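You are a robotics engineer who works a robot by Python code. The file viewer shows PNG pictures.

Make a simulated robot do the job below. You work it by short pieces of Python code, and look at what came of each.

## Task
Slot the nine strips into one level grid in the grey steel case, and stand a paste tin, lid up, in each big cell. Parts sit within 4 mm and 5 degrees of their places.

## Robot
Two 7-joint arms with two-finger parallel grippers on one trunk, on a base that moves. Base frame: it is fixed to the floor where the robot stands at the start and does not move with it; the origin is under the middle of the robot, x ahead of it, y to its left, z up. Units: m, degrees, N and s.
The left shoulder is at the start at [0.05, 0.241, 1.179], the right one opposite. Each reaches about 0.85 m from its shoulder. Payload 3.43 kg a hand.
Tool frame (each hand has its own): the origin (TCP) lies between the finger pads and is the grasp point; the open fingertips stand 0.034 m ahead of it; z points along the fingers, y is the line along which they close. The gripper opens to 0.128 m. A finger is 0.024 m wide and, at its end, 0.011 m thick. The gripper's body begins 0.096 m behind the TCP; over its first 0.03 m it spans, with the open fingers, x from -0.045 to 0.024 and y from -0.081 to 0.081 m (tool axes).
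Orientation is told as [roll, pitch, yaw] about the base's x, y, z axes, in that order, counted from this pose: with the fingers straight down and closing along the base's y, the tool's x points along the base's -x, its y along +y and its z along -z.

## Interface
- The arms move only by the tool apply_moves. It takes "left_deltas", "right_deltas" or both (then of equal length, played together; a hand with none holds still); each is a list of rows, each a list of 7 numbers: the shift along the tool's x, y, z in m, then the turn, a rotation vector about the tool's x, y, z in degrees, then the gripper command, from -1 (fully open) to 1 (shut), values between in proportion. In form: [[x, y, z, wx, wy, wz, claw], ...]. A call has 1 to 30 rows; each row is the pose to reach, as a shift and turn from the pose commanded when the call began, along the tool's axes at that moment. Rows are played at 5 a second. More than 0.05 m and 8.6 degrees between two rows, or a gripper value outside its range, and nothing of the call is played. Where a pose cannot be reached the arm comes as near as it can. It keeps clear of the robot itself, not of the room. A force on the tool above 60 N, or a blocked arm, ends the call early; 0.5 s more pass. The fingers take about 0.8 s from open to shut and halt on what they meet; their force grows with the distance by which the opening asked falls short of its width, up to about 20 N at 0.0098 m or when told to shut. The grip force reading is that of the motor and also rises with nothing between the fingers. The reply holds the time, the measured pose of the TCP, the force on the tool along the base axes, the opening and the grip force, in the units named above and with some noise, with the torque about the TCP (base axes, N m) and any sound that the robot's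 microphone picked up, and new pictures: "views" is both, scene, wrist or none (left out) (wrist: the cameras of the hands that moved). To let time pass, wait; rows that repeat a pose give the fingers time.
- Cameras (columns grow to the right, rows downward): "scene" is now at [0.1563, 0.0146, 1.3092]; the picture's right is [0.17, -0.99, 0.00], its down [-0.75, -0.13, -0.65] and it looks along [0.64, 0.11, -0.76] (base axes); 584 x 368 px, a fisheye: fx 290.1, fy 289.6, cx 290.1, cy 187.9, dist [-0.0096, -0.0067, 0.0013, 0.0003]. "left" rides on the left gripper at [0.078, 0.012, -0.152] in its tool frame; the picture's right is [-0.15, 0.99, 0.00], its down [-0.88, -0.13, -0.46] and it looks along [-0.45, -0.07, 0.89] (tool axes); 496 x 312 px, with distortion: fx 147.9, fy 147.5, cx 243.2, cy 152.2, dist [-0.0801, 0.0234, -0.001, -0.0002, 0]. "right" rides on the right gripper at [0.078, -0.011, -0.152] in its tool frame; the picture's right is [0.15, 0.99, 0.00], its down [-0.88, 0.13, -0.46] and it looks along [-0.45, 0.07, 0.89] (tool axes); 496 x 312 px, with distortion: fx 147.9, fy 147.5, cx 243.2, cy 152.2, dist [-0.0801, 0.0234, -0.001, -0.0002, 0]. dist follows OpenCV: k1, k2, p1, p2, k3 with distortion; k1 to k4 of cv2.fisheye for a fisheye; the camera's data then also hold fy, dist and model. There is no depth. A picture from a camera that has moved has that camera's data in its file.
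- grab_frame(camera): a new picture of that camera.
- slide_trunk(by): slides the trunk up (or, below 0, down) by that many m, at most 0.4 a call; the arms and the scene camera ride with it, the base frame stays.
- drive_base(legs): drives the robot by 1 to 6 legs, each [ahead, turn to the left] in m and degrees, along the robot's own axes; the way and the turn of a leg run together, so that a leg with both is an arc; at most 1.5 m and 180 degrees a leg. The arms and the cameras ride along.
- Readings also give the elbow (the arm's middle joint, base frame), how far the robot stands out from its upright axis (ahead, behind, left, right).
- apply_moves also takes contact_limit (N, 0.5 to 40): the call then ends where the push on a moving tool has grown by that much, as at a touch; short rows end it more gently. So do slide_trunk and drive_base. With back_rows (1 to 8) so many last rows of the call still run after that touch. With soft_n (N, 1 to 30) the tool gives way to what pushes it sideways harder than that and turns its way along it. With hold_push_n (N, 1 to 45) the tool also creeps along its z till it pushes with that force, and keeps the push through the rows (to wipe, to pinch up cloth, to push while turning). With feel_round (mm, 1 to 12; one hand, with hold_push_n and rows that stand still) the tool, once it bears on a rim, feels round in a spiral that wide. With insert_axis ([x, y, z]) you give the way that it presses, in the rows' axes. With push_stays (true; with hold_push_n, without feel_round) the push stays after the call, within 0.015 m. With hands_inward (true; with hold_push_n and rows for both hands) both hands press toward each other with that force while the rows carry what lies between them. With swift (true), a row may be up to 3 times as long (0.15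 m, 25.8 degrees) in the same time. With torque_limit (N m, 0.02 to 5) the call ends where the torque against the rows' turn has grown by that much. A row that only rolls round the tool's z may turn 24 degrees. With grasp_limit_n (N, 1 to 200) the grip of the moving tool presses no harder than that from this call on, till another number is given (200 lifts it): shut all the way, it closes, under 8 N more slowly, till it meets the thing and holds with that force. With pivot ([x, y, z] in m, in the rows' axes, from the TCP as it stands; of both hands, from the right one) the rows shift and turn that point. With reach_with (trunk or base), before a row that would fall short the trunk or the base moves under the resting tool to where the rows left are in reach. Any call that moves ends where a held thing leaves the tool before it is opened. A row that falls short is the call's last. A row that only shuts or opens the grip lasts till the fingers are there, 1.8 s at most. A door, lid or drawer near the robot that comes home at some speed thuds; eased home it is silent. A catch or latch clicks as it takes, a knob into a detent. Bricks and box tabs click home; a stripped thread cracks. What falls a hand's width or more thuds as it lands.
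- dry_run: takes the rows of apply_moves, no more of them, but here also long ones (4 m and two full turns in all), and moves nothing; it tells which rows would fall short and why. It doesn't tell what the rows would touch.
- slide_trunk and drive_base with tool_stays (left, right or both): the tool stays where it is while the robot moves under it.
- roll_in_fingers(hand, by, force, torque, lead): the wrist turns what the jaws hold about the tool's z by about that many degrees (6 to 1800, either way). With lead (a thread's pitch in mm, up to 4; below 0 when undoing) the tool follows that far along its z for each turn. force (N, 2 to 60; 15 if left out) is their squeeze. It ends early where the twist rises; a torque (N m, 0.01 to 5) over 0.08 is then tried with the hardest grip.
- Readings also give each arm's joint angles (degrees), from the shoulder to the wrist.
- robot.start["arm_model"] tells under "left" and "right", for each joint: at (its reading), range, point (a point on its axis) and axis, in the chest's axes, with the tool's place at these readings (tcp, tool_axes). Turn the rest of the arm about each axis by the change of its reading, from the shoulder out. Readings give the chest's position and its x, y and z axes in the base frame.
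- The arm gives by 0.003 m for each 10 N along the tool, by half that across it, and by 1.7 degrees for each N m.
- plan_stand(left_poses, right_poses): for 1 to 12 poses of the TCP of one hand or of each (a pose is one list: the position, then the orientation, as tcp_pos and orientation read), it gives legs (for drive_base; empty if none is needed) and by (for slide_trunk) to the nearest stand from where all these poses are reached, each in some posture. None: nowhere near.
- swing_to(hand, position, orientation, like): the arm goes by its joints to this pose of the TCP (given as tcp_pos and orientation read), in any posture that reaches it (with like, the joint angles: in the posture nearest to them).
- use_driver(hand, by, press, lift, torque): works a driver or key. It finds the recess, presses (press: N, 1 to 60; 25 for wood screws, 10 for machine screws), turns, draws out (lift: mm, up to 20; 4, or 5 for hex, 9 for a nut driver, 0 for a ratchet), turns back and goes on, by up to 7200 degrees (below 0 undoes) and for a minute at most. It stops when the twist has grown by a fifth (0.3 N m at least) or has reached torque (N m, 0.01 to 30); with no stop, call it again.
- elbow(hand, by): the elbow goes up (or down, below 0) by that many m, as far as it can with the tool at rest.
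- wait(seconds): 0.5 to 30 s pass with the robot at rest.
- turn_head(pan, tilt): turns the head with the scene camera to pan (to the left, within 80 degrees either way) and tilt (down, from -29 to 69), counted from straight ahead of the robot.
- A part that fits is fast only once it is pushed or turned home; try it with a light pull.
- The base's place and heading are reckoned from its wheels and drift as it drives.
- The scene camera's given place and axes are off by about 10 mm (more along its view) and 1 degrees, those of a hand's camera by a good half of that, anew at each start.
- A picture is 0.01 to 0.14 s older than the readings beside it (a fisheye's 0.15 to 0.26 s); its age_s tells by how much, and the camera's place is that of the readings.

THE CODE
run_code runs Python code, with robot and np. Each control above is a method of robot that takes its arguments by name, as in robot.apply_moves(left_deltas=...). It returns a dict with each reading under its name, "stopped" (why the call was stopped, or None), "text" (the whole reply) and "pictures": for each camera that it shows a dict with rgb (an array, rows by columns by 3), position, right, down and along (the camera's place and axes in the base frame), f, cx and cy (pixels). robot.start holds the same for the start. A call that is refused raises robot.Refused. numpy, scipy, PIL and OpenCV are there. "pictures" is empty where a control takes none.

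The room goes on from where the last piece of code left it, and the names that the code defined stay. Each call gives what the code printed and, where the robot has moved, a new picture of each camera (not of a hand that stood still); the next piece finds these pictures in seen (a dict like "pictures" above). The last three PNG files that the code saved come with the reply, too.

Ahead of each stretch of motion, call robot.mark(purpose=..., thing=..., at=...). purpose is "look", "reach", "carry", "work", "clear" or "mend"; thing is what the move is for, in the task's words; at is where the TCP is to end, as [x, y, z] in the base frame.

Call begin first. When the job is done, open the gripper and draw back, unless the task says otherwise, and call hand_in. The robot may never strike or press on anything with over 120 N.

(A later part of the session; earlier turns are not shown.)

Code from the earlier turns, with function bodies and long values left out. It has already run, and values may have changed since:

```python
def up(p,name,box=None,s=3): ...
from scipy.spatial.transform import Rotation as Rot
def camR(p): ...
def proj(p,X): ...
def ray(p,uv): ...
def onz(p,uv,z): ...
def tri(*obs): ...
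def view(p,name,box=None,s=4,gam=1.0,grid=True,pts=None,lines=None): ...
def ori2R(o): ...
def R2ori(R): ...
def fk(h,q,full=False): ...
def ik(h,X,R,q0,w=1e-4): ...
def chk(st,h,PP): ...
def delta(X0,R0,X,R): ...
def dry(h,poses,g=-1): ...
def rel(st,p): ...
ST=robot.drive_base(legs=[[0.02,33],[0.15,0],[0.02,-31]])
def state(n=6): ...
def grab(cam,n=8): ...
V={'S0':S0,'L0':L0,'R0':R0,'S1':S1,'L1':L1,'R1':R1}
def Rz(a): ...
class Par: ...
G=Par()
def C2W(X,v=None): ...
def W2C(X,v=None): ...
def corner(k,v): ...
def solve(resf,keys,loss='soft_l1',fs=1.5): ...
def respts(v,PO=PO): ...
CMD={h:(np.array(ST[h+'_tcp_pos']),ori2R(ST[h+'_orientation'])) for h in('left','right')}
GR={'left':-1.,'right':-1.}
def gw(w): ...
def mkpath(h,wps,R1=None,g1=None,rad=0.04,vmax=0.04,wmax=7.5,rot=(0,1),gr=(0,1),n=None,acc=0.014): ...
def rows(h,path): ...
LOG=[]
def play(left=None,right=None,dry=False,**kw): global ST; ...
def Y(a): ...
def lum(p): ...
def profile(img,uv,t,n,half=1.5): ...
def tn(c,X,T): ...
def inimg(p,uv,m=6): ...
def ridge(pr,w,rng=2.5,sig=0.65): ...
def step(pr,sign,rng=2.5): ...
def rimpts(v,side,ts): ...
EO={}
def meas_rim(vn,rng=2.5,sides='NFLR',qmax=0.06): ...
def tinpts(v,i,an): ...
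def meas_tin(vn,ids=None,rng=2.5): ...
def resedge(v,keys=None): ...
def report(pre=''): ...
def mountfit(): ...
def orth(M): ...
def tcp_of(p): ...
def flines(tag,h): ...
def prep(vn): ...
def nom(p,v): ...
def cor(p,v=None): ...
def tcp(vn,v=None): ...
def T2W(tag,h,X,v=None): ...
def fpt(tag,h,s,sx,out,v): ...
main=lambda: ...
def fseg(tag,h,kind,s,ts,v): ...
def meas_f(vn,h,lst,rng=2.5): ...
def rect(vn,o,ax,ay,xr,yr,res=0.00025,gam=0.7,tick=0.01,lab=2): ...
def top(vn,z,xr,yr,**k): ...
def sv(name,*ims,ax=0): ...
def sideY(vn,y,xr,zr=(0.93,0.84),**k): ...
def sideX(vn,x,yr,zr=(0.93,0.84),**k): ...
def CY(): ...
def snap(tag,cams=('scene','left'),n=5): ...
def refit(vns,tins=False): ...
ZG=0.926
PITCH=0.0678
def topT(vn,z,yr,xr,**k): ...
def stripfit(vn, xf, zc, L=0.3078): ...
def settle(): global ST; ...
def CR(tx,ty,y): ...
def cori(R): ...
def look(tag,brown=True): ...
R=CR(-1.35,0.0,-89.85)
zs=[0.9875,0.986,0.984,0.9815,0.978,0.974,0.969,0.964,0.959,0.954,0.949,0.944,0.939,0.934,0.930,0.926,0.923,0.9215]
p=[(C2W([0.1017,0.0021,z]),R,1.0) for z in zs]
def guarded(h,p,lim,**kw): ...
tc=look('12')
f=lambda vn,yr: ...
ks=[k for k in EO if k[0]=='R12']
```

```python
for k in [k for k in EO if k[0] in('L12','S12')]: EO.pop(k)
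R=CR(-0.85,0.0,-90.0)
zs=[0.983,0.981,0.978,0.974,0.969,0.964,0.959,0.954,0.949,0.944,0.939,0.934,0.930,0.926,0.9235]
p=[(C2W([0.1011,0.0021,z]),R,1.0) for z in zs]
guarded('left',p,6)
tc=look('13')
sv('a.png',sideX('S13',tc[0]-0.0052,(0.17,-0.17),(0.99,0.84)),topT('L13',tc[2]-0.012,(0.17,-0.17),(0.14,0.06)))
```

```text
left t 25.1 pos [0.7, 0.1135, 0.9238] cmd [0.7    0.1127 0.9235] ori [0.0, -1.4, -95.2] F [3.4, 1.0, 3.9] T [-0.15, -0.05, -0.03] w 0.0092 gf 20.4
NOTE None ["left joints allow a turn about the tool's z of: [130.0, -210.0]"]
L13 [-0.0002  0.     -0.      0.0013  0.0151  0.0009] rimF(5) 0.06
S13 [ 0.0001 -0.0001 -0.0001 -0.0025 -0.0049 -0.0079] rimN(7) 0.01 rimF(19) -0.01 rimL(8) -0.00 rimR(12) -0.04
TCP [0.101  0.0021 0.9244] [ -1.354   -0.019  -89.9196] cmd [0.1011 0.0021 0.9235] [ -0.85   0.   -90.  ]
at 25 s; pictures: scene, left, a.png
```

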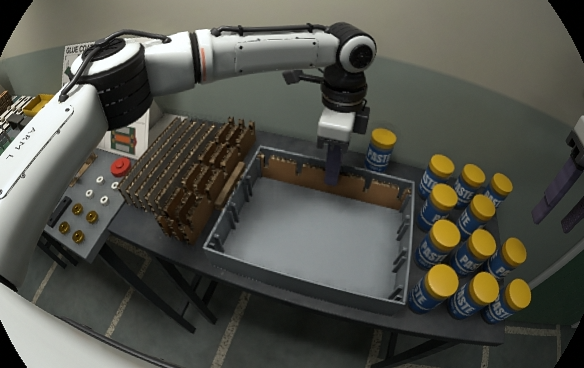

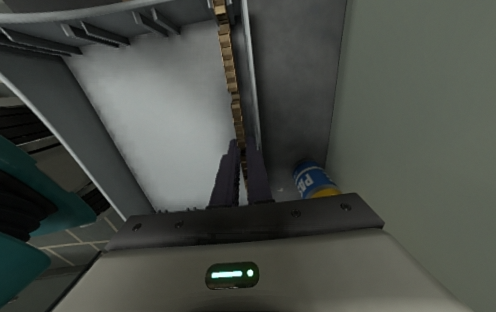

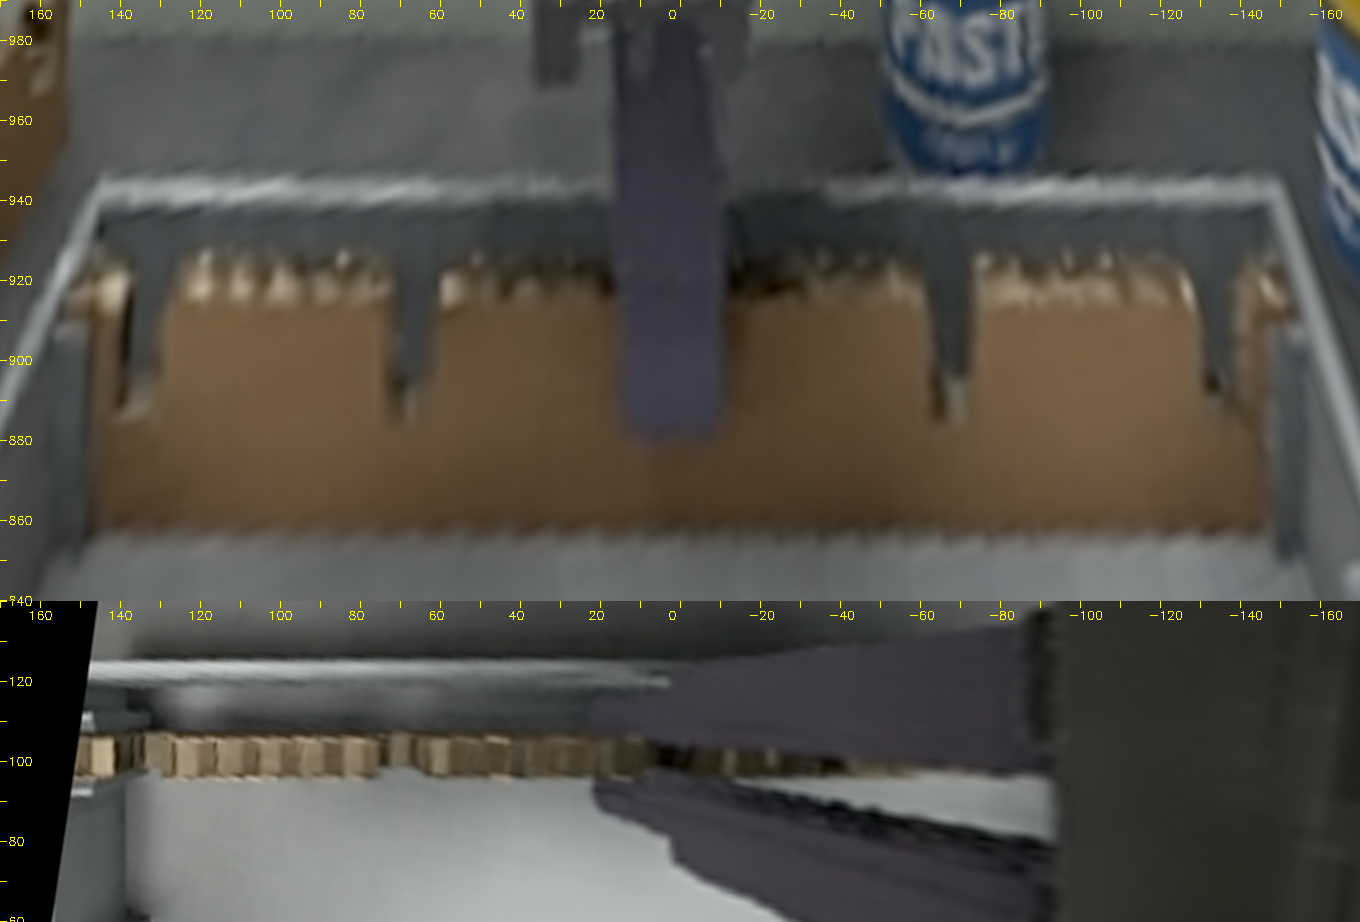

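```python
SY=[0.184,0.2102,0.2367,0.2635,0.2903,0.3167,0.3432,0.370,0.3965]
def release_to(i,name,wrel=0.0145,zc=0.985,**k):
    X0=CMD['left'][0];robot.mark(purpose="clear",thing=name[0],at=[float(X0[0]),float(X0[1]),zc])
    play([(*CMD['left'],gw(wrel))])
    tg=C2W([0.0488,SY[i]+0.001,0.955])
    robot.mark(purpose="reach",thing=name[1],at=[float(tg[0]),float(tg[1]),ZG])
    p=mkpath('left',[[X0[0],X0[1],zc],[tg[0],tg[1],zc],tg],CR(0.1,-0.05,0.05),gw(0.0155),rad=[0.03,0.024],vmax=0.035,acc=0.008,**k)
    print(len(p),play(p,dry=True));play(p)
release_to(1,("first brown strip","second brown strip"),rot=(0.13,0.92),gr=(0.15,0.5))
tc=look('14')
sv('a.png',top('L14',0.914,(-0.12,0.20),(0.30,0.14)),sideX('S14',0.0966,(0.16,-0.16),(0.95,0.84)))
```

```text
left t 26.3 pos [0.6998, 0.1135, 0.9237] cmd [0.7    0.1127 0.9235] ori [0.0, -1.4, -95.2] F [0.7, 0.1, -0.3] T [-0.01, 0.01, 0.01] w 0.0143 gf 0.1
NOTE None ["left joints allow a turn about the tool's z of: [130.0, -210.0]"]
18 every row is in reach
left t 30.4 pos [0.6686, 0.3267, 0.9547] cmd [0.6673 0.3257 0.955 ] ori [0.0, 0.2, -5.3] F [-0.3, 0.8, -0.3] T [0.02, -0.01, -0.04] w 0.0155 gf 0.1
NOTE None ["left joints allow a turn about the tool's z of: [210.0, -130.0]"]
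L14 [ 0.      0.0001 -0.0001  0.0159 -0.0016 -0.0027] rimF(14) -0.01 rimL(8) -0.00
S14 [-0.     -0.      0.0001 -0.0076 -0.0071 -0.0133] rimN(6) -0.00 rimF(20) 0.04 rimL(5) -0.11 rimR(17) -0.00
TCP [0.0493 0.2108 0.9545] [-0.0375  0.2155  0.0004] cmd [0.0488 0.2112 0.955 ] [ 0.1  -0.05  0.05]
at 30 s; pictures: scene, left, a.png
```

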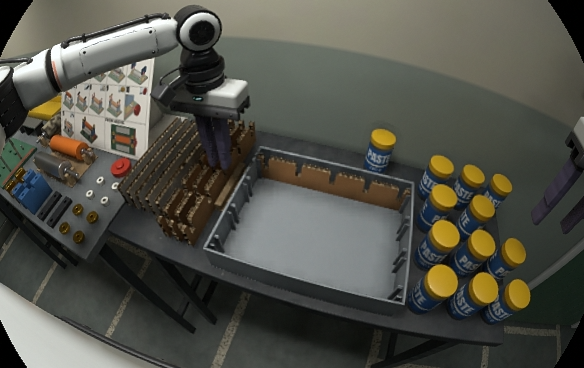

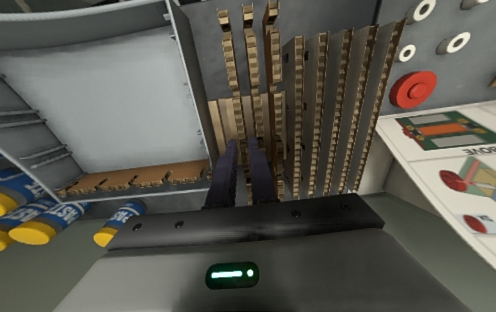

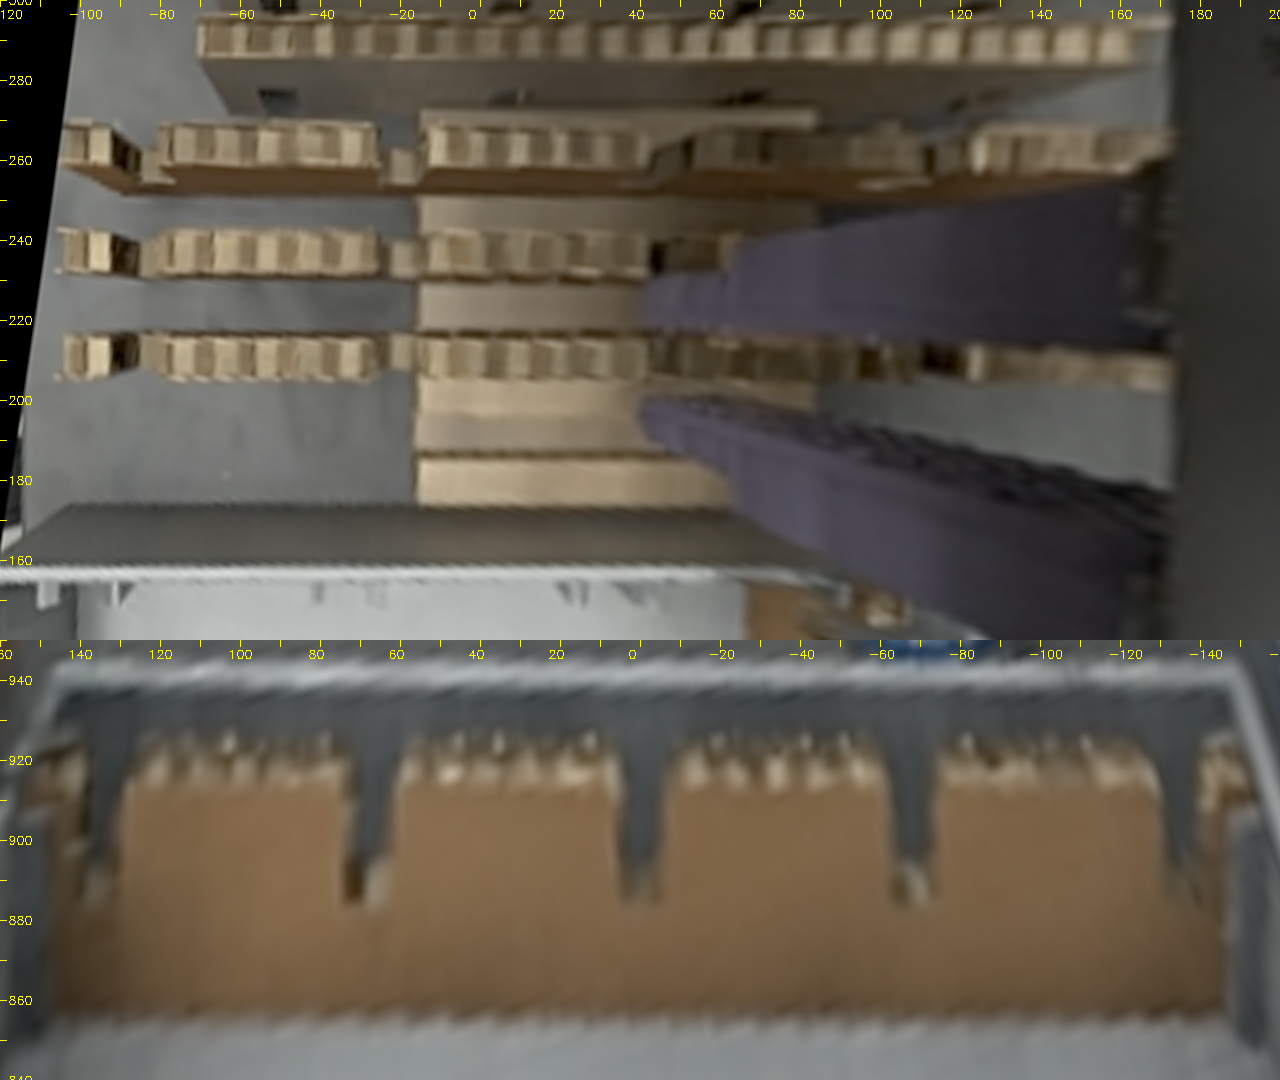

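```python
def pick(i,dx=0.0,dy=0.0,yaw=0.05):
    X,R=CMD['left'];c=W2C(X)+[dx,dy,0]
    p=[(C2W([c[0],c[1],z]),CR(0.1,-0.1,yaw),GR['left']) for z in (0.951,0.946,0.941,0.936,0.931,0.9275,ZG)]
    if guarded('left',p,7): return False
    play([(*CMD['left'],1.0)])
    print('grip at',W2C(ST['left_tcp_pos']),cori(ori2R(ST['left_orientation'])))
    return 0.007<ST['left_gripper_width']<0.012
def carry(name,cx,cy,R,zh=0.9895,zc=1.03,rot=(0.24,0.88),**k):
    tg=C2W([cx,cy,zh]);X0=CMD['left'][0]
    p=mkpath('left',[[X0[0],X0[1],zc],[tg[0],tg[1],zc],tg+[0,0,0.002]],R,rad=[0.033,0.028],rot=rot,vmax=0.03,acc=0.008,**k)
    p+=[(tg+[0,0,0.0005],R,1.0),(tg,R,1.0)]
    d=play(p,dry=True);print(len(p),d)
    if 'every row' not in d: return False
    robot.mark(purpose="carry",thing=name,at=[float(tg[0]),float(tg[1]),0.924])
    play(p);return not ST['stopped']
if pick(1,dx=-0.0003) and carry("second brown strip",0.5*PITCH+0.0001,0.0013,CR(0.05,0.0,-90.0)):
    tc=look('15');stripfit('S15',tc[0]-0.0052,0.921)
    sv('a.png',sideX('S15',tc[0]-0.0052,(0.17,-0.17),(0.99,0.89)),topT('L15',tc[2]-0.012,(0.17,-0.17),(0.07,0.0)))
```

```text
left t 32.1 pos [0.6672, 0.3253, 0.9256] cmd [0.667  0.3257 0.926 ] ori [0.1, -0.2, -5.3] F [0.4, -0.3, -0.1] T [0.03, -0.04, -0.01] w 0.0155 gf 0.0
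NOTE None ["left joints allow a turn about the tool's z of: [210.0, -130.0]"]
left t 32.6 pos [0.6672, 0.3254, 0.9254] cmd [0.667  0.3257 0.926 ] ori [0.1, -0.2, -5.3] F [-0.3, 0.8, 0.2] T [-0.01, 0.0, 0.03] w 0.0093 gf 20.1
NOTE None ["left joints allow a turn about the tool's z of: [210.0, -130.0]"]
grip at [0.0488 0.2109 0.9254] [ 0.1    -0.2     0.0007]
24 every row is in reach
left t 37.7 pos [0.6322, 0.117, 0.9897] cmd [0.6332 0.1181 0.9895] ori [0.0, -0.3, -95.2] F [0.1, -0.2, -0.4] T [-0.01, -0.01, 0.01] w 0.0093 gf 20.5
NOTE None ["left joints allow a turn about the tool's z of: [140.0, -200.0]"]
L15 [ 0.0002 -0.0003 -0.0002 -0.0334 -0.0656  0.0135] rimN(12) -0.20 rimF(12) 0.11 rimR(10) 0.10
S15 [ 0.     -0.0001 -0.0001 -0.0211  0.0026 -0.011 ] rimN(8) -0.09 rimF(16) 0.01 rimL(8) 0.06 rimR(13) -0.09
TCP [0.0332 0.0001 0.9888] [ -0.3321   0.0099 -89.9029] cmd [0.034  0.0013 0.9895] [  0.05   0.   -90.  ]
S15 bottom z 0.9219 tilt 0.01 ends 151.9 -154.4 centre -1.2 len 306.3
at 38 s; pictures: scene, left, a.png
```

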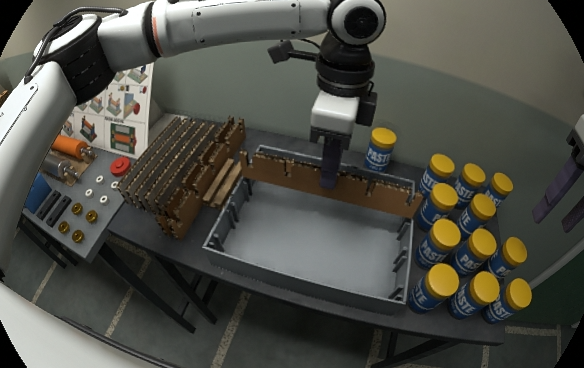

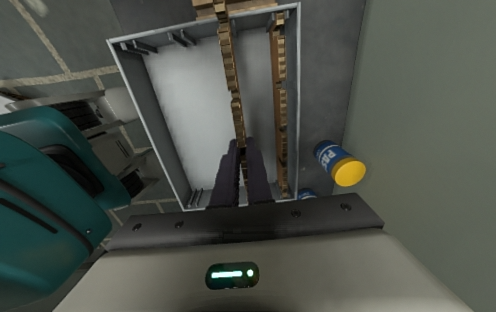

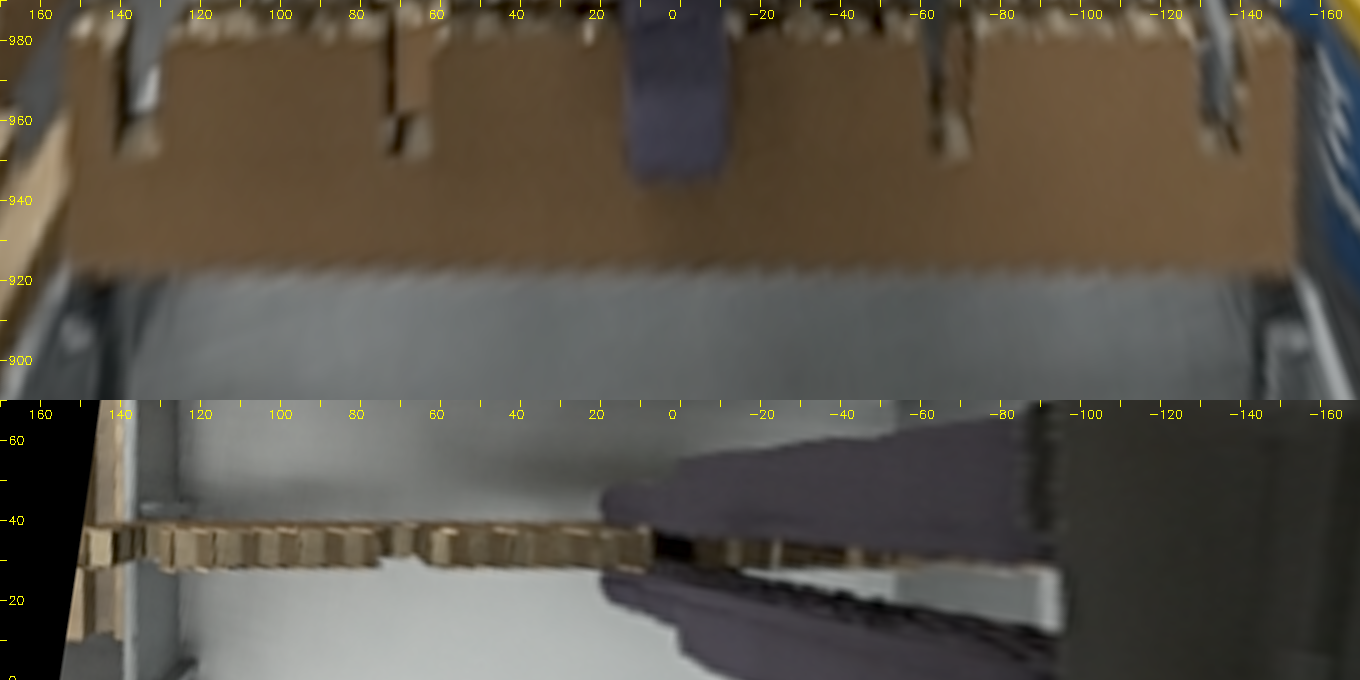

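```python
def insert(dx=0,dy=0,dR=(0,0,0),lim=5,zend=0.9225):
    X,R=CMD['left'];c=W2C(X)+[dx,dy,0];o=cori(R)+dR;R=CR(*o)
    zs=[c[2]-0.001,c[2]-0.0035];z=zs[-1]
    while z>zend+0.008:
        z-=0.004 if z>0.975 else 0.005;zs.append(z)
    zs+=[(z+zend)/2-0.0005,zend]
    return guarded('left',[(C2W([c[0],c[1],z]),R,1.0) for z in zs],lim)
insert(0.0004,0.0003,(0.1,0,-0.05))
tc=look('16')
sv('a.png',sideX('S16',tc[0]-0.0052,(0.17,-0.17),(0.99,0.84)),topT('L16',tc[2]-0.012,(0.17,-0.17),(0.07,0.0)))
```

```text
left t 39.5 pos [0.6336, 0.1175, 0.9758] cmd [0.6336 0.1183 0.9225] ori [-0.1, 0.3, -95.3] F [-0.5, -0.2, 0.5] T [-0.01, 0.01, 0.01] w 0.0093 gf 20.2
NOTE stopped in row 6 (left hand): the force on the tool changed by as much as was asked; the commanded pose now lies on the row's line, as far along as the tool got ["left joints allow a turn about the tool's z of: [140.0, -200.0]", "stopped in row 6 (left hand): the force on the tool changed by as much as was asked; the commanded pose now lies on the row's line, as far along as the tool got"]
L16 [-0.0003  0.     -0.0003  0.028   0.0264 -0.0285] rimN(10) -0.11 rimF(6) 0.29
S16 [ 0.0001 -0.0001 -0.0001 -0.018   0.0119 -0.0173] rimN(8) -0.07 rimF(17) -0.07 rimL(9) 0.11 rimR(12) -0.01
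TCP [ 0.0344 -0.      0.9756] [  0.278    0.0784 -90.0019] cmd [0.0344 0.0016 0.9758] [  0.15   0.   -90.05]
at 39 s; pictures: scene, left, a.png
```

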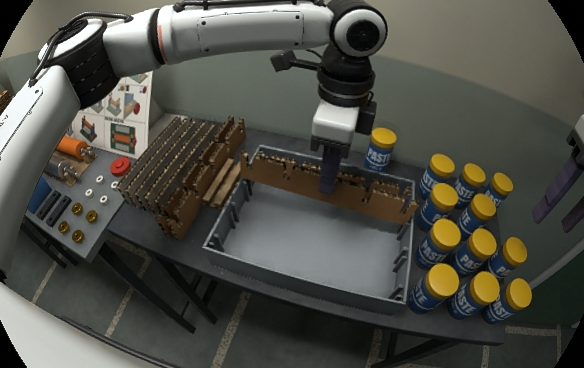

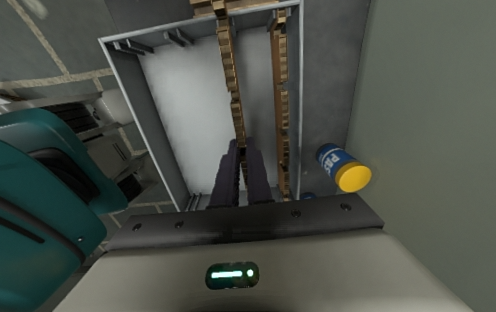

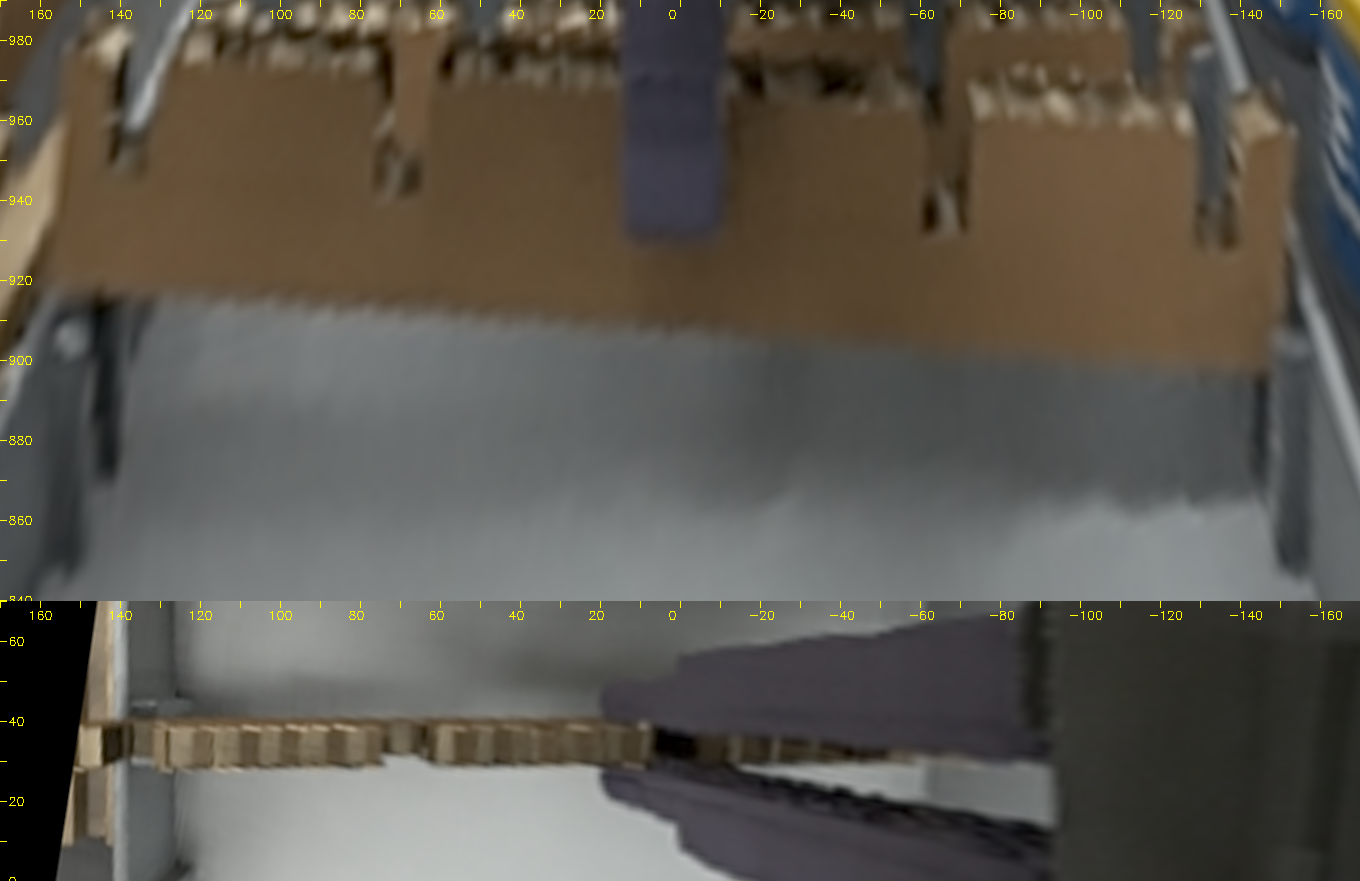

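```python
for k in [k for k in EO if k[0] in('L16','S16')]: EO.pop(k)
robot.mark(purpose="mend",thing="second brown strip",at=[0.6334,0.1175,0.924])
seq=[(-0.0005,0.9765,0.15),(-0.0024,0.9765,0.15),(-0.0025,0.9745,0.1),(-0.0015,0.9715,-0.7),(-0.0005,0.9685,-1.7),(0.0005,0.9655,-2.7),(0.0014,0.962,-3.55),(0.0014,0.958,-3.55)]
p=[(C2W([0.0342,y,z]),CR(t,0,-90.05),1.) for y,z,t in seq]
guarded('left',p,6)
tc=look('17')
sv('a.png',sideX('S17',tc[0]-0.0052,(0.17,-0.17),(0.99,0.84)),topT('L17',tc[2]-0.012,(0.17,-0.17),(0.07,0.0)))
```

```text
left t 41.5 pos [0.6351, 0.1167, 0.9585] cmd [0.6334 0.1182 0.958 ] ori [0.3, -3.7, -95.3] F [0.3, 1.2, 0.3] T [0.02, 0.0, 0.02] w 0.0093 gf 20.3
NOTE None ["left joints allow a turn about the tool's z of: [140.0, -200.0]"]
L17 [-0.0007  0.0001 -0.0001  0.0037  0.0986 -0.0415] rimN(5) 0.09 rimF(5) 0.23
S17 [ 0.0001 -0.0001 -0.0001 -0.0233  0.0068 -0.0036] rimN(7) -0.10 rimF(15) -0.01 rimL(13) 0.08 rimR(11) -0.00
TCP [0.0348 0.0005 0.9595] [ -3.6877  -0.1275 -90.077 ] cmd [0.0342 0.0014 0.958 ] [ -3.55   0.   -90.05]
at 41 s; pictures: scene, left, a.png
```

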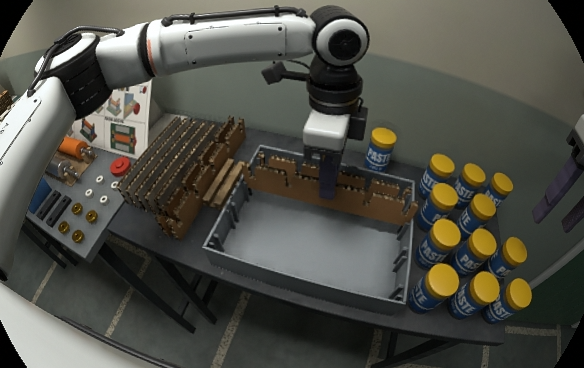

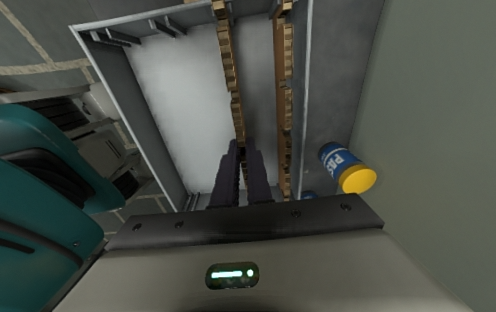

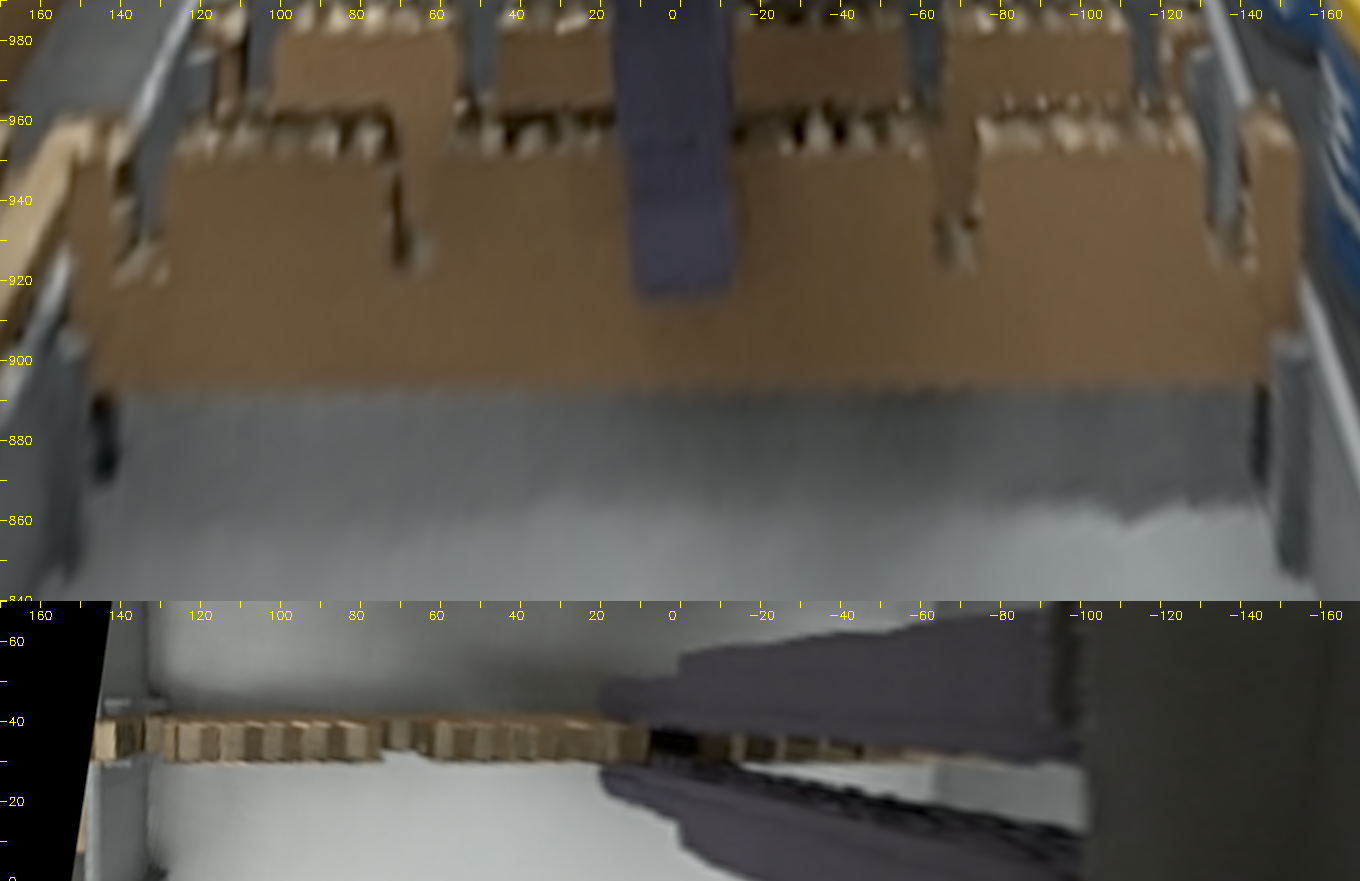

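```python
for k in [k for k in EO if k[0] in('L17','S17')]: EO.pop(k)
robot.mark(purpose="carry",thing="second brown strip",at=[0.6334,0.1180,0.922])
insert(-0.0002,0.0003,(0,0,0),lim=6,zend=0.9215)
if ST['left_tcp_pos'][2]<0.9245:
    release_to(2,("second brown strip","third brown strip"),wrel=0.0155,rot=(0.13,0.92),gr=(0.15,0.5))
    tc=look('18')
    sv('a.png',top('L18',0.914,(-0.12,0.20),(0.30,0.14)),sideX('S18',0.0287,(0.16,-0.16),(0.95,0.84)))
```

```text
left t 43.7 pos [0.6307, 0.1178, 0.9231] cmd [0.6332 0.1185 0.9215] ori [0.2, -3.3, -95.4] F [-0.8, 0.3, 1.6] T [0.23, -0.05, 0.0] w 0.0093 gf 19.8
NOTE None ["left joints allow a turn about the tool's z of: [140.0, -200.0]"]
left t 44.5 pos [0.631, 0.1173, 0.9229] cmd [0.6332 0.1185 0.9215] ori [-0.1, -3.7, -95.4] F [-0.3, -0.5, -0.1] T [0.01, 0.02, -0.01] w 0.0153 gf 0.0
NOTE None ["left joints allow a turn about the tool's z of: [140.0, -200.0]"]
18 every row is in reach
left t 48.4 pos [0.6697, 0.3523, 0.9569] cmd [0.6697 0.3521 0.955 ] ori [0.2, 0.0, -5.1] F [0.7, 0.1, 0.7] T [0.0, 0.01, -0.01] w 0.0153 gf 0.1
NOTE None ["left joints allow a turn about the tool's z of: [210.0, -130.0]"]
L18 [-0.0002  0.0003 -0.0004  0.0632  0.0426 -0.0237] rimF(15) 0.10 rimL(18) -0.01
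S18 [ 0.     -0.0001  0.     -0.0174  0.0002 -0.0204] rimN(7) 0.00 rimF(22) 0.06 rimL(9) 0.00 rimR(7) -0.01
TCP [0.0479 0.2372 0.9565] [0.2135 0.0702 0.1285] cmd [0.0488 0.2377 0.955 ] [ 0.1  -0.05  0.05]
at 48 s; pictures: scene, left, a.png
```

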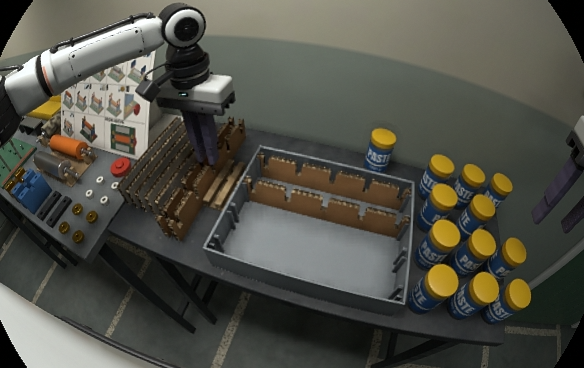

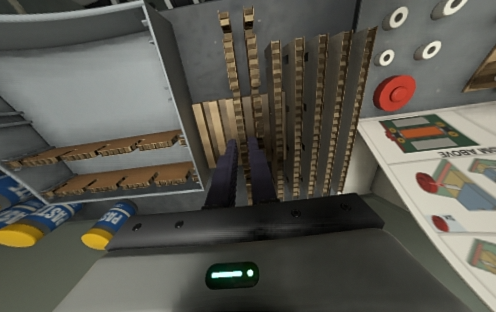

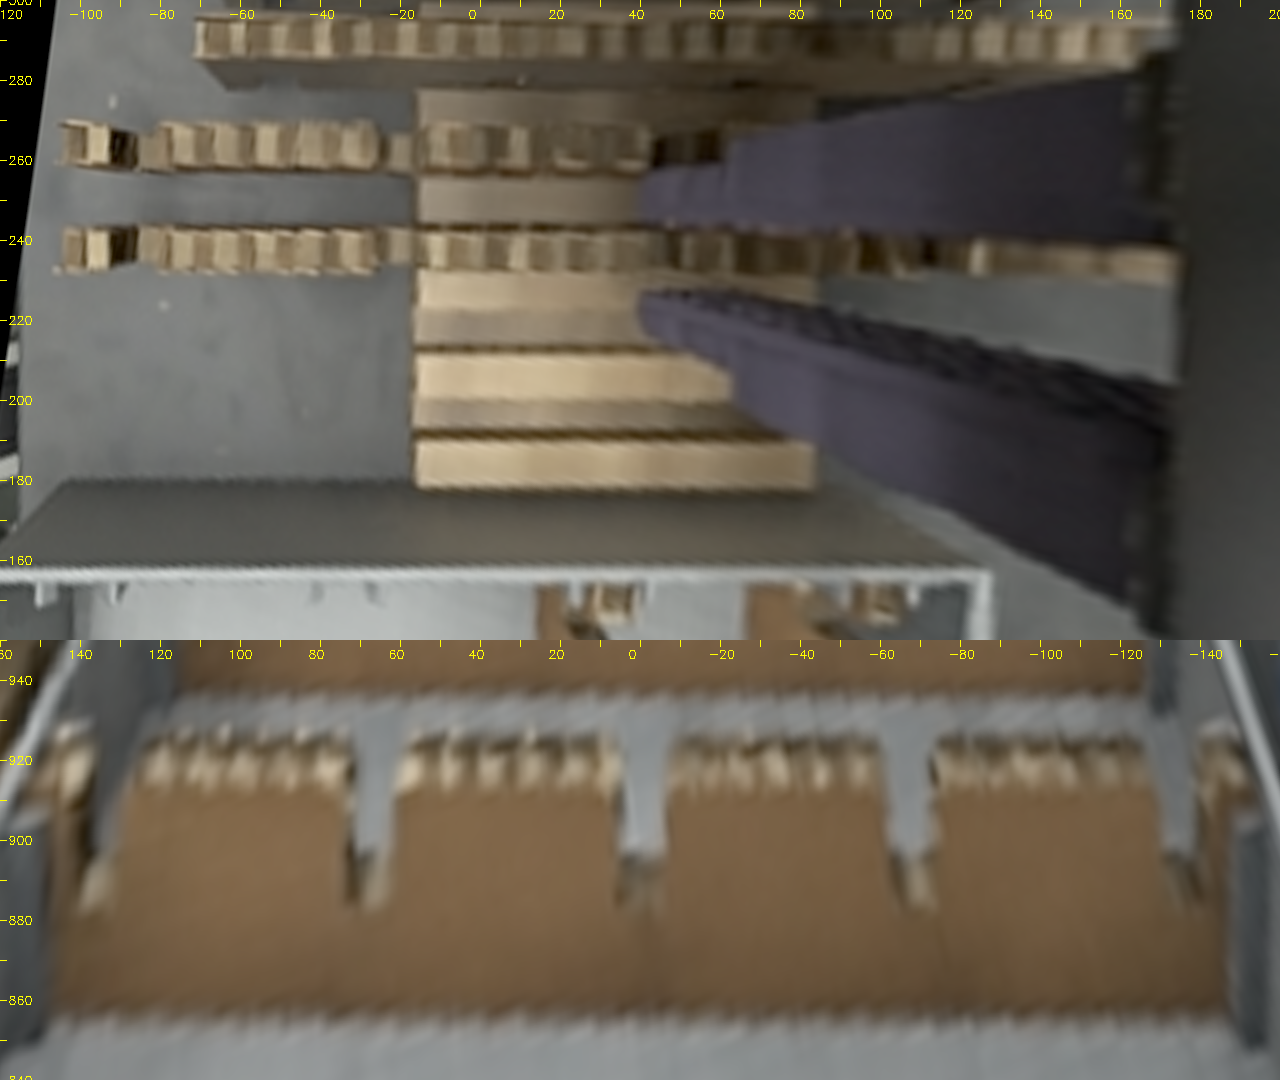

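```python
TH=1.8
if pick(2,dx=0.0,dy=-0.0001) and carry("third brown strip",-0.5*PITCH+0.0002,0.0010,CR(TH+0.1,0.0,-90.0),zh=0.9925):
    tc=look('19');stripfit('S19',tc[0]-0.0052,0.924)
    sv('a.png',sideX('S19',tc[0]-0.0052,(0.17,-0.17),(0.99,0.89)),topT('L19',tc[2]-0.009,(0.17,-0.17),(0.0,-0.07)))
```

```text
left t 50.2 pos [0.6701, 0.3509, 0.9267] cmd [0.6697 0.352  0.926 ] ori [0.1, 0.0, -5.1] F [-0.1, -0.4, -0.3] T [0.0, 0.01, 0.01] w 0.0153 gf 0.0
NOTE None ["left joints allow a turn about the tool's z of: [210.0, -130.0]"]
left t 50.9 pos [0.6701, 0.3509, 0.9266] cmd [0.6697 0.352  0.926 ] ori [0.1, 0.0, -5.1] F [0.0, 0.2, -0.2] T [0.02, 0.03, 0.0] w 0.0094 gf 20.3
NOTE None ["left joints allow a turn about the tool's z of: [210.0, -130.0]"]
grip at [0.0493 0.2365 0.9266] [0.1    0.0003 0.2003]
24 every row is in reach
left t 55.8 pos [0.5647, 0.1238, 0.9945] cmd [0.5657 0.124  0.9925] ori [-0.1, 1.8, -95.3] F [-0.7, -0.4, 0.3] T [0.02, -0.01, -0.02] w 0.0094 gf 19.7
NOTE None ["left joints allow a turn about the tool's z of: [160.0, -220.0]"]
L19 [ 0.0002 -0.001  -0.0004 -0.1302 -0.0365 -0.0271] rimN(10) -0.33 rimF(6) 0.54 rimL(3) 0.23 rimR(9) 0.30
S19 [ 0.     -0.0001  0.0001 -0.0078 -0.0035 -0.0144] rimN(13) -0.00 rimF(14) 0.04 rimL(12) -0.00 rimR(8) 0.06
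TCP [-0.034  -0.0009  0.9945] [  1.6632  -0.0027 -89.9734] cmd [-0.0337  0.001   0.9925] [  1.9   0.  -90. ]
S19 bottom z 0.9248 tilt 1.92 ends 147.0 -154.2 centre -3.6 len 301.3
at 56 s; pictures: scene, left, a.png
```

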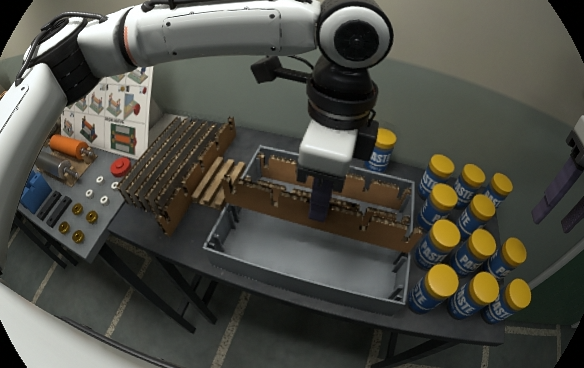

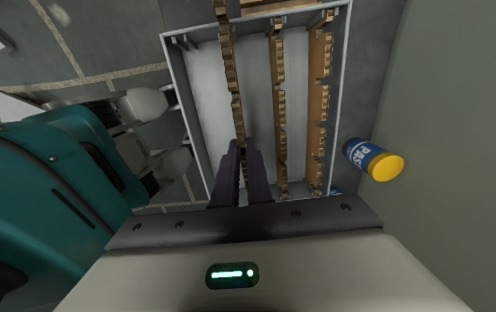

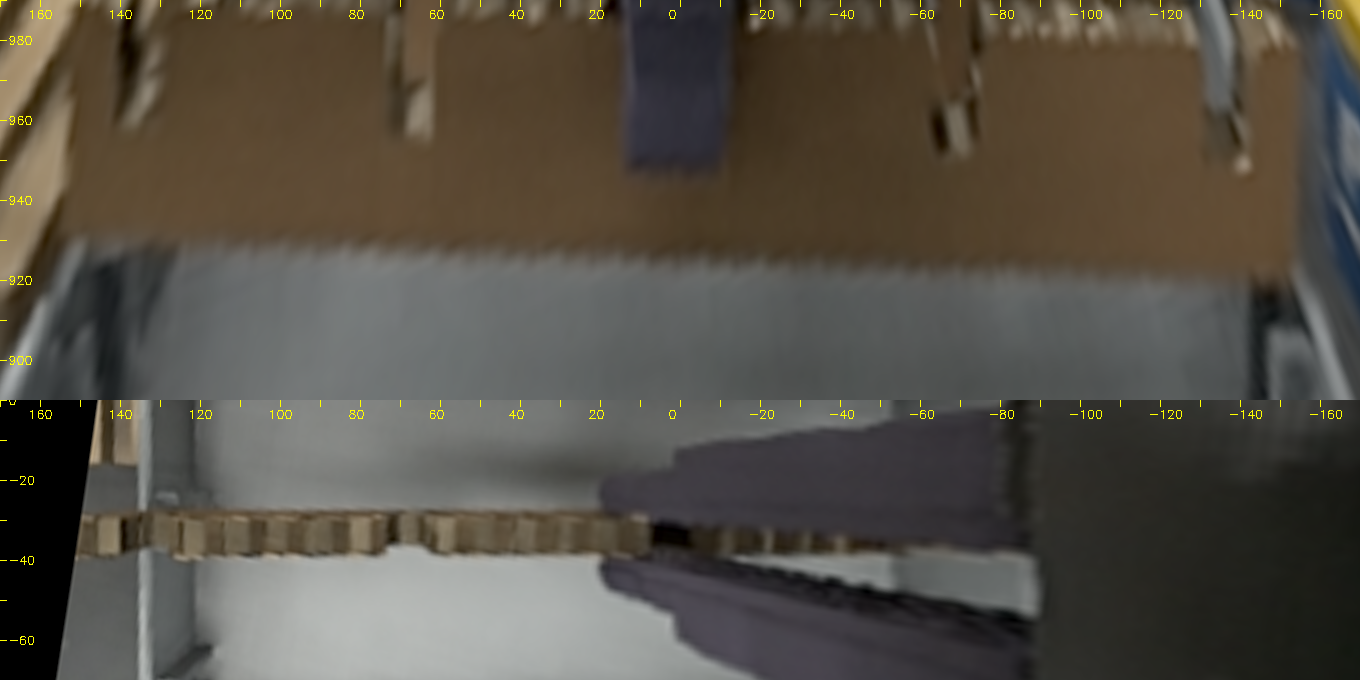

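```python
for k in [k for k in EO if k[0] in('L19','S19')]: EO.pop(k)
def tilt_entry(u,B0,th0,cen,half,dlat=0.0,dyaw=0.0,dlean=0.0,lim=7,zend=0.8532,over=0.0011,dry=False):
    # u: long axis (case frame), its +end is high. B0: measured middle of the lower edge. cen: centre of the window along u
    u=np.array(u,float);w=np.cross(u,[0,0,1]);X,R=CMD['left'];Xc=W2C(X);Rc=Rz(-CY())@R
    B0=np.array(B0,float);d=half*np.sin(np.radians(th0));hi=lambda z,f:z-d*f
    W=[(0.0018,0.9180+d,1),(0.0020,0.9145+d,1),(0.0010,0.9128+d,1),(-over,max(0.9112+d,hi(0.9205,1)),1),(-over,hi(0.9172,.95),.95),(-over,hi(0.9128,.8),.8),(-0.0005,hi(0.907,.55),.55),(-0.0002,hi(0.901,.25),.25),(0,0.896,0)]
    z=0.896
    while z>zend+0.008: z-=0.005;W.append((0,z,0))
    W+=[(0,(z+zend)/2-0.0005,0),(0,zend,0)]
    p=[]
    for s,z,f in W:
        B=B0+u*(cen+s-B0@u)+w*dlat;B[2]=z
        D=Rz(dyaw)@Rot.from_rotvec(w*np.radians(th0*(f-1))+u*np.radians(dlean)).as_matrix()
        p.append((C2W(B+D@(Xc-B0)),Rz(CY())@D@Rc,1.0))
    if dry:
        for X,R,g in p: print(W2C(X),cori(R))
        return play(p,dry=True)
    return guarded('left',p,lim)
a=((0,1,0),(-0.034,0.0,0.9248),1.9,-0.0005,0.154)
print(tilt_entry(*a,dry=True))
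tilt_entry(*a)
tc=look('20')
sv('a.png',sideX('S20',tc[0]-0.0052,(0.17,-0.17),(0.99,0.84)),topT('L20',tc[2]-0.011,(0.17,-0.17),(0.0,-0.07)))
```

```text
[-0.0337  0.0023  0.9908] [  1.9   0.  -90. ]
[-0.0337  0.0025  0.9873] [  1.9   0.  -90. ]
[-0.0337  0.0015  0.9856] [  1.9   0.  -90. ]
[-0.0337 -0.0006  0.984 ] [  1.9   0.  -90. ]
[-0.0337 -0.0005  0.98  ] [  1.805   0.    -90.   ]
[-0.0337 -0.0002  0.9764] [  1.52   0.   -90.  ]
[-0.0337  0.001   0.9719] [  1.045   0.    -90.   ]
[-0.0337  0.002   0.9674] [  0.475   0.    -90.   ]
[-0.0337  0.0027  0.9636] [ -0.   0. -90.]
[-0.0337  0.0027  0.9586] [ -0.   0. -90.]
[-0.0337  0.0027  0.9536] [ -0.   0. -90.]
[-0.0337  0.0027  0.9486] [ -0.   0. -90.]
[-0.0337  0.0027  0.9436] [ -0.   0. -90.]
[-0.0337  0.0027  0.9386] [ -0.   0. -90.]
[-0.0337  0.0027  0.9336] [ -0.   0. -90.]
[-0.0337  0.0027  0.9286] [ -0.   0. -90.]
[-0.0337  0.0027  0.9242] [ -0.   0. -90.]
[-0.0337  0.0027  0.9208] [ -0.   0. -90.]
every row is in reach
left t 60.2 pos [0.5661, 0.1249, 0.9251] cmd [0.5659 0.1258 0.9208] ori [-0.1, 0.1, -95.3] F [-0.2, 0.1, 1.4] T [-0.01, -0.02, -0.04] w 0.0094 gf 20.1
NOTE stopped in row 18 (left hand): the force on the tool changed by as much as was asked; the commanded pose now lies on the row's line, as far along as the tool got ["left joints allow a turn about the tool's z of: [160.0, -180.0]", "stopped in row 18 (left hand): the force on the tool changed by as much as was asked; the commanded pose now lies on the row's line, as far along as the tool got"]
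L20 [0. 0. 0. 0. 0. 0.] 
S20 [ 0.0001 -0.0001 -0.0001 -0.0105 -0.0004 -0.0186] rimN(13) -0.00 rimF(13) 0.08 rimL(9) 0.10 rimR(8) -0.04
TCP [-0.0331  0.0016  0.9255] [  0.1564   0.0943 -90.0545] cmd [-0.0337  0.0027  0.9251] [ -0.   0. -90.]
at 60 s; pictures: scene, left, a.png
```

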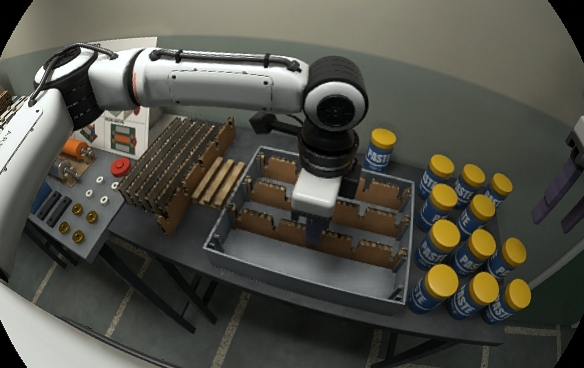

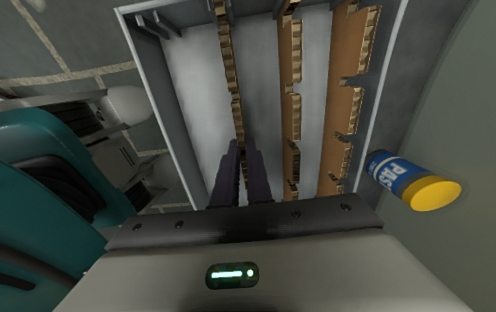

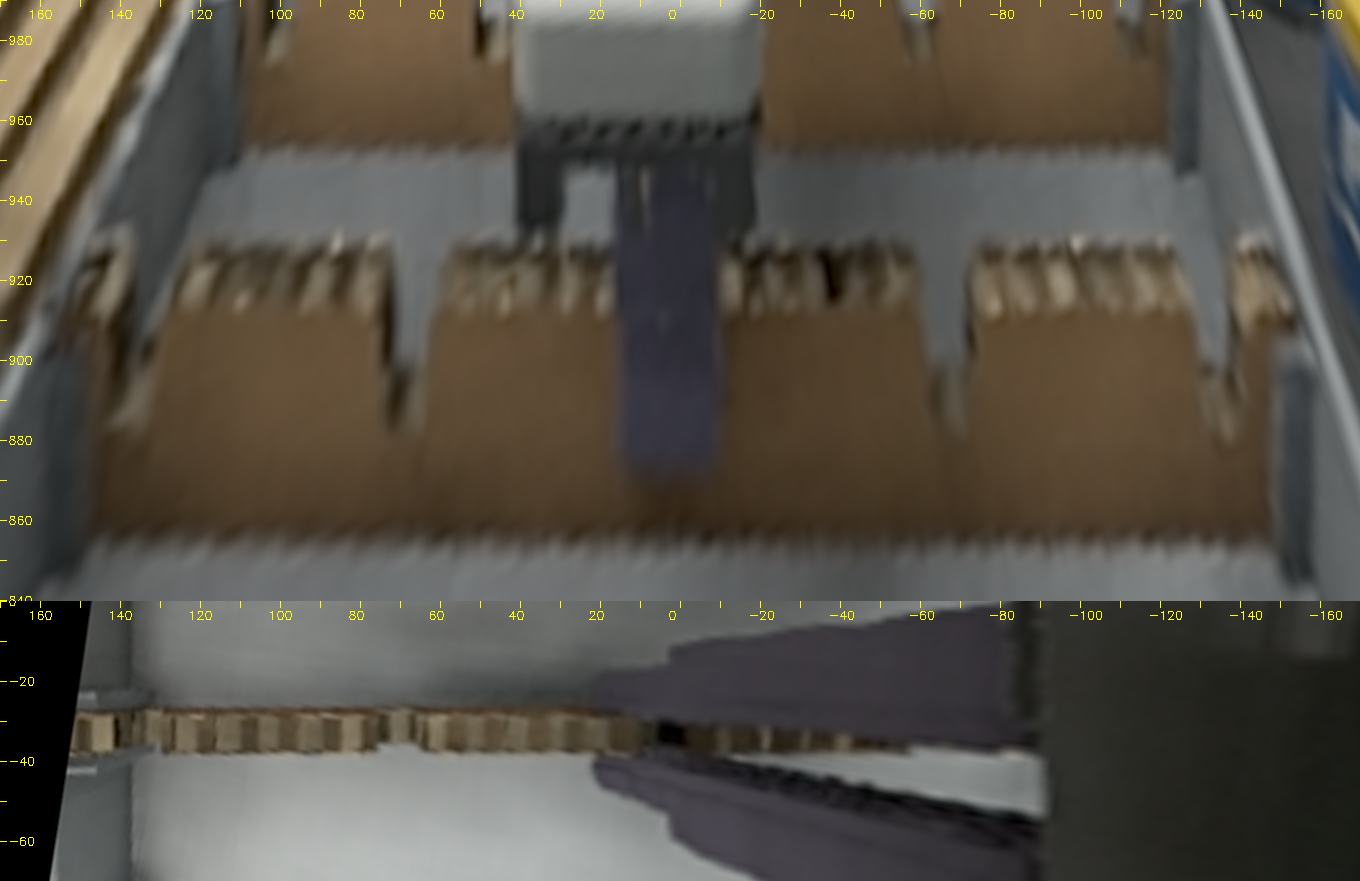

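```python
release_to(3,("third brown strip","fourth brown strip"),wrel=0.0155,rot=(0.13,0.92),gr=(0.15,0.5))
tc=look('21')
sv('a.png',top('L21',0.914,(-0.12,0.20),(0.33,0.23)),sideX('S21',-0.0391,(0.16,-0.16),(0.95,0.84)))
```

```text
left t 60.9 pos [0.5661, 0.1249, 0.9251] cmd [0.5659 0.1258 0.9251] ori [-0.1, 0.1, -95.3] F [0.2, 0.0, -0.4] T [-0.02, -0.02, 0.0] w 0.0153 gf 0.1
NOTE None ["left joints allow a turn about the tool's z of: [160.0, -180.0]"]
18 every row is in reach
left t 64.8 pos [0.6726, 0.3795, 0.9558] cmd [0.6722 0.3788 0.955 ] ori [-0.2, 0.1, -5.2] F [0.2, -0.6, 0.3] T [0.01, 0.0, 0.01] w 0.0153 gf 0.1
NOTE None ["left joints allow a turn about the tool's z of: [200.0, -140.0]"]
L21 [-0.0003 -0.     -0.0002  0.021   0.048  -0.0148] rimF(19) 0.11 rimL(21) -0.01
S21 [-0.     -0.     -0.     -0.0058  0.     -0.0072] rimN(6) 0.03 rimF(23) -0.01 rimL(10) 0.00 rimR(11) 0.00
TCP [0.0485 0.265  0.9559] [-0.1052  0.1235  0.0177] cmd [0.0488 0.2645 0.955 ] [ 0.1  -0.05  0.05]
at 65 s; pictures: scene, left, a.png
```

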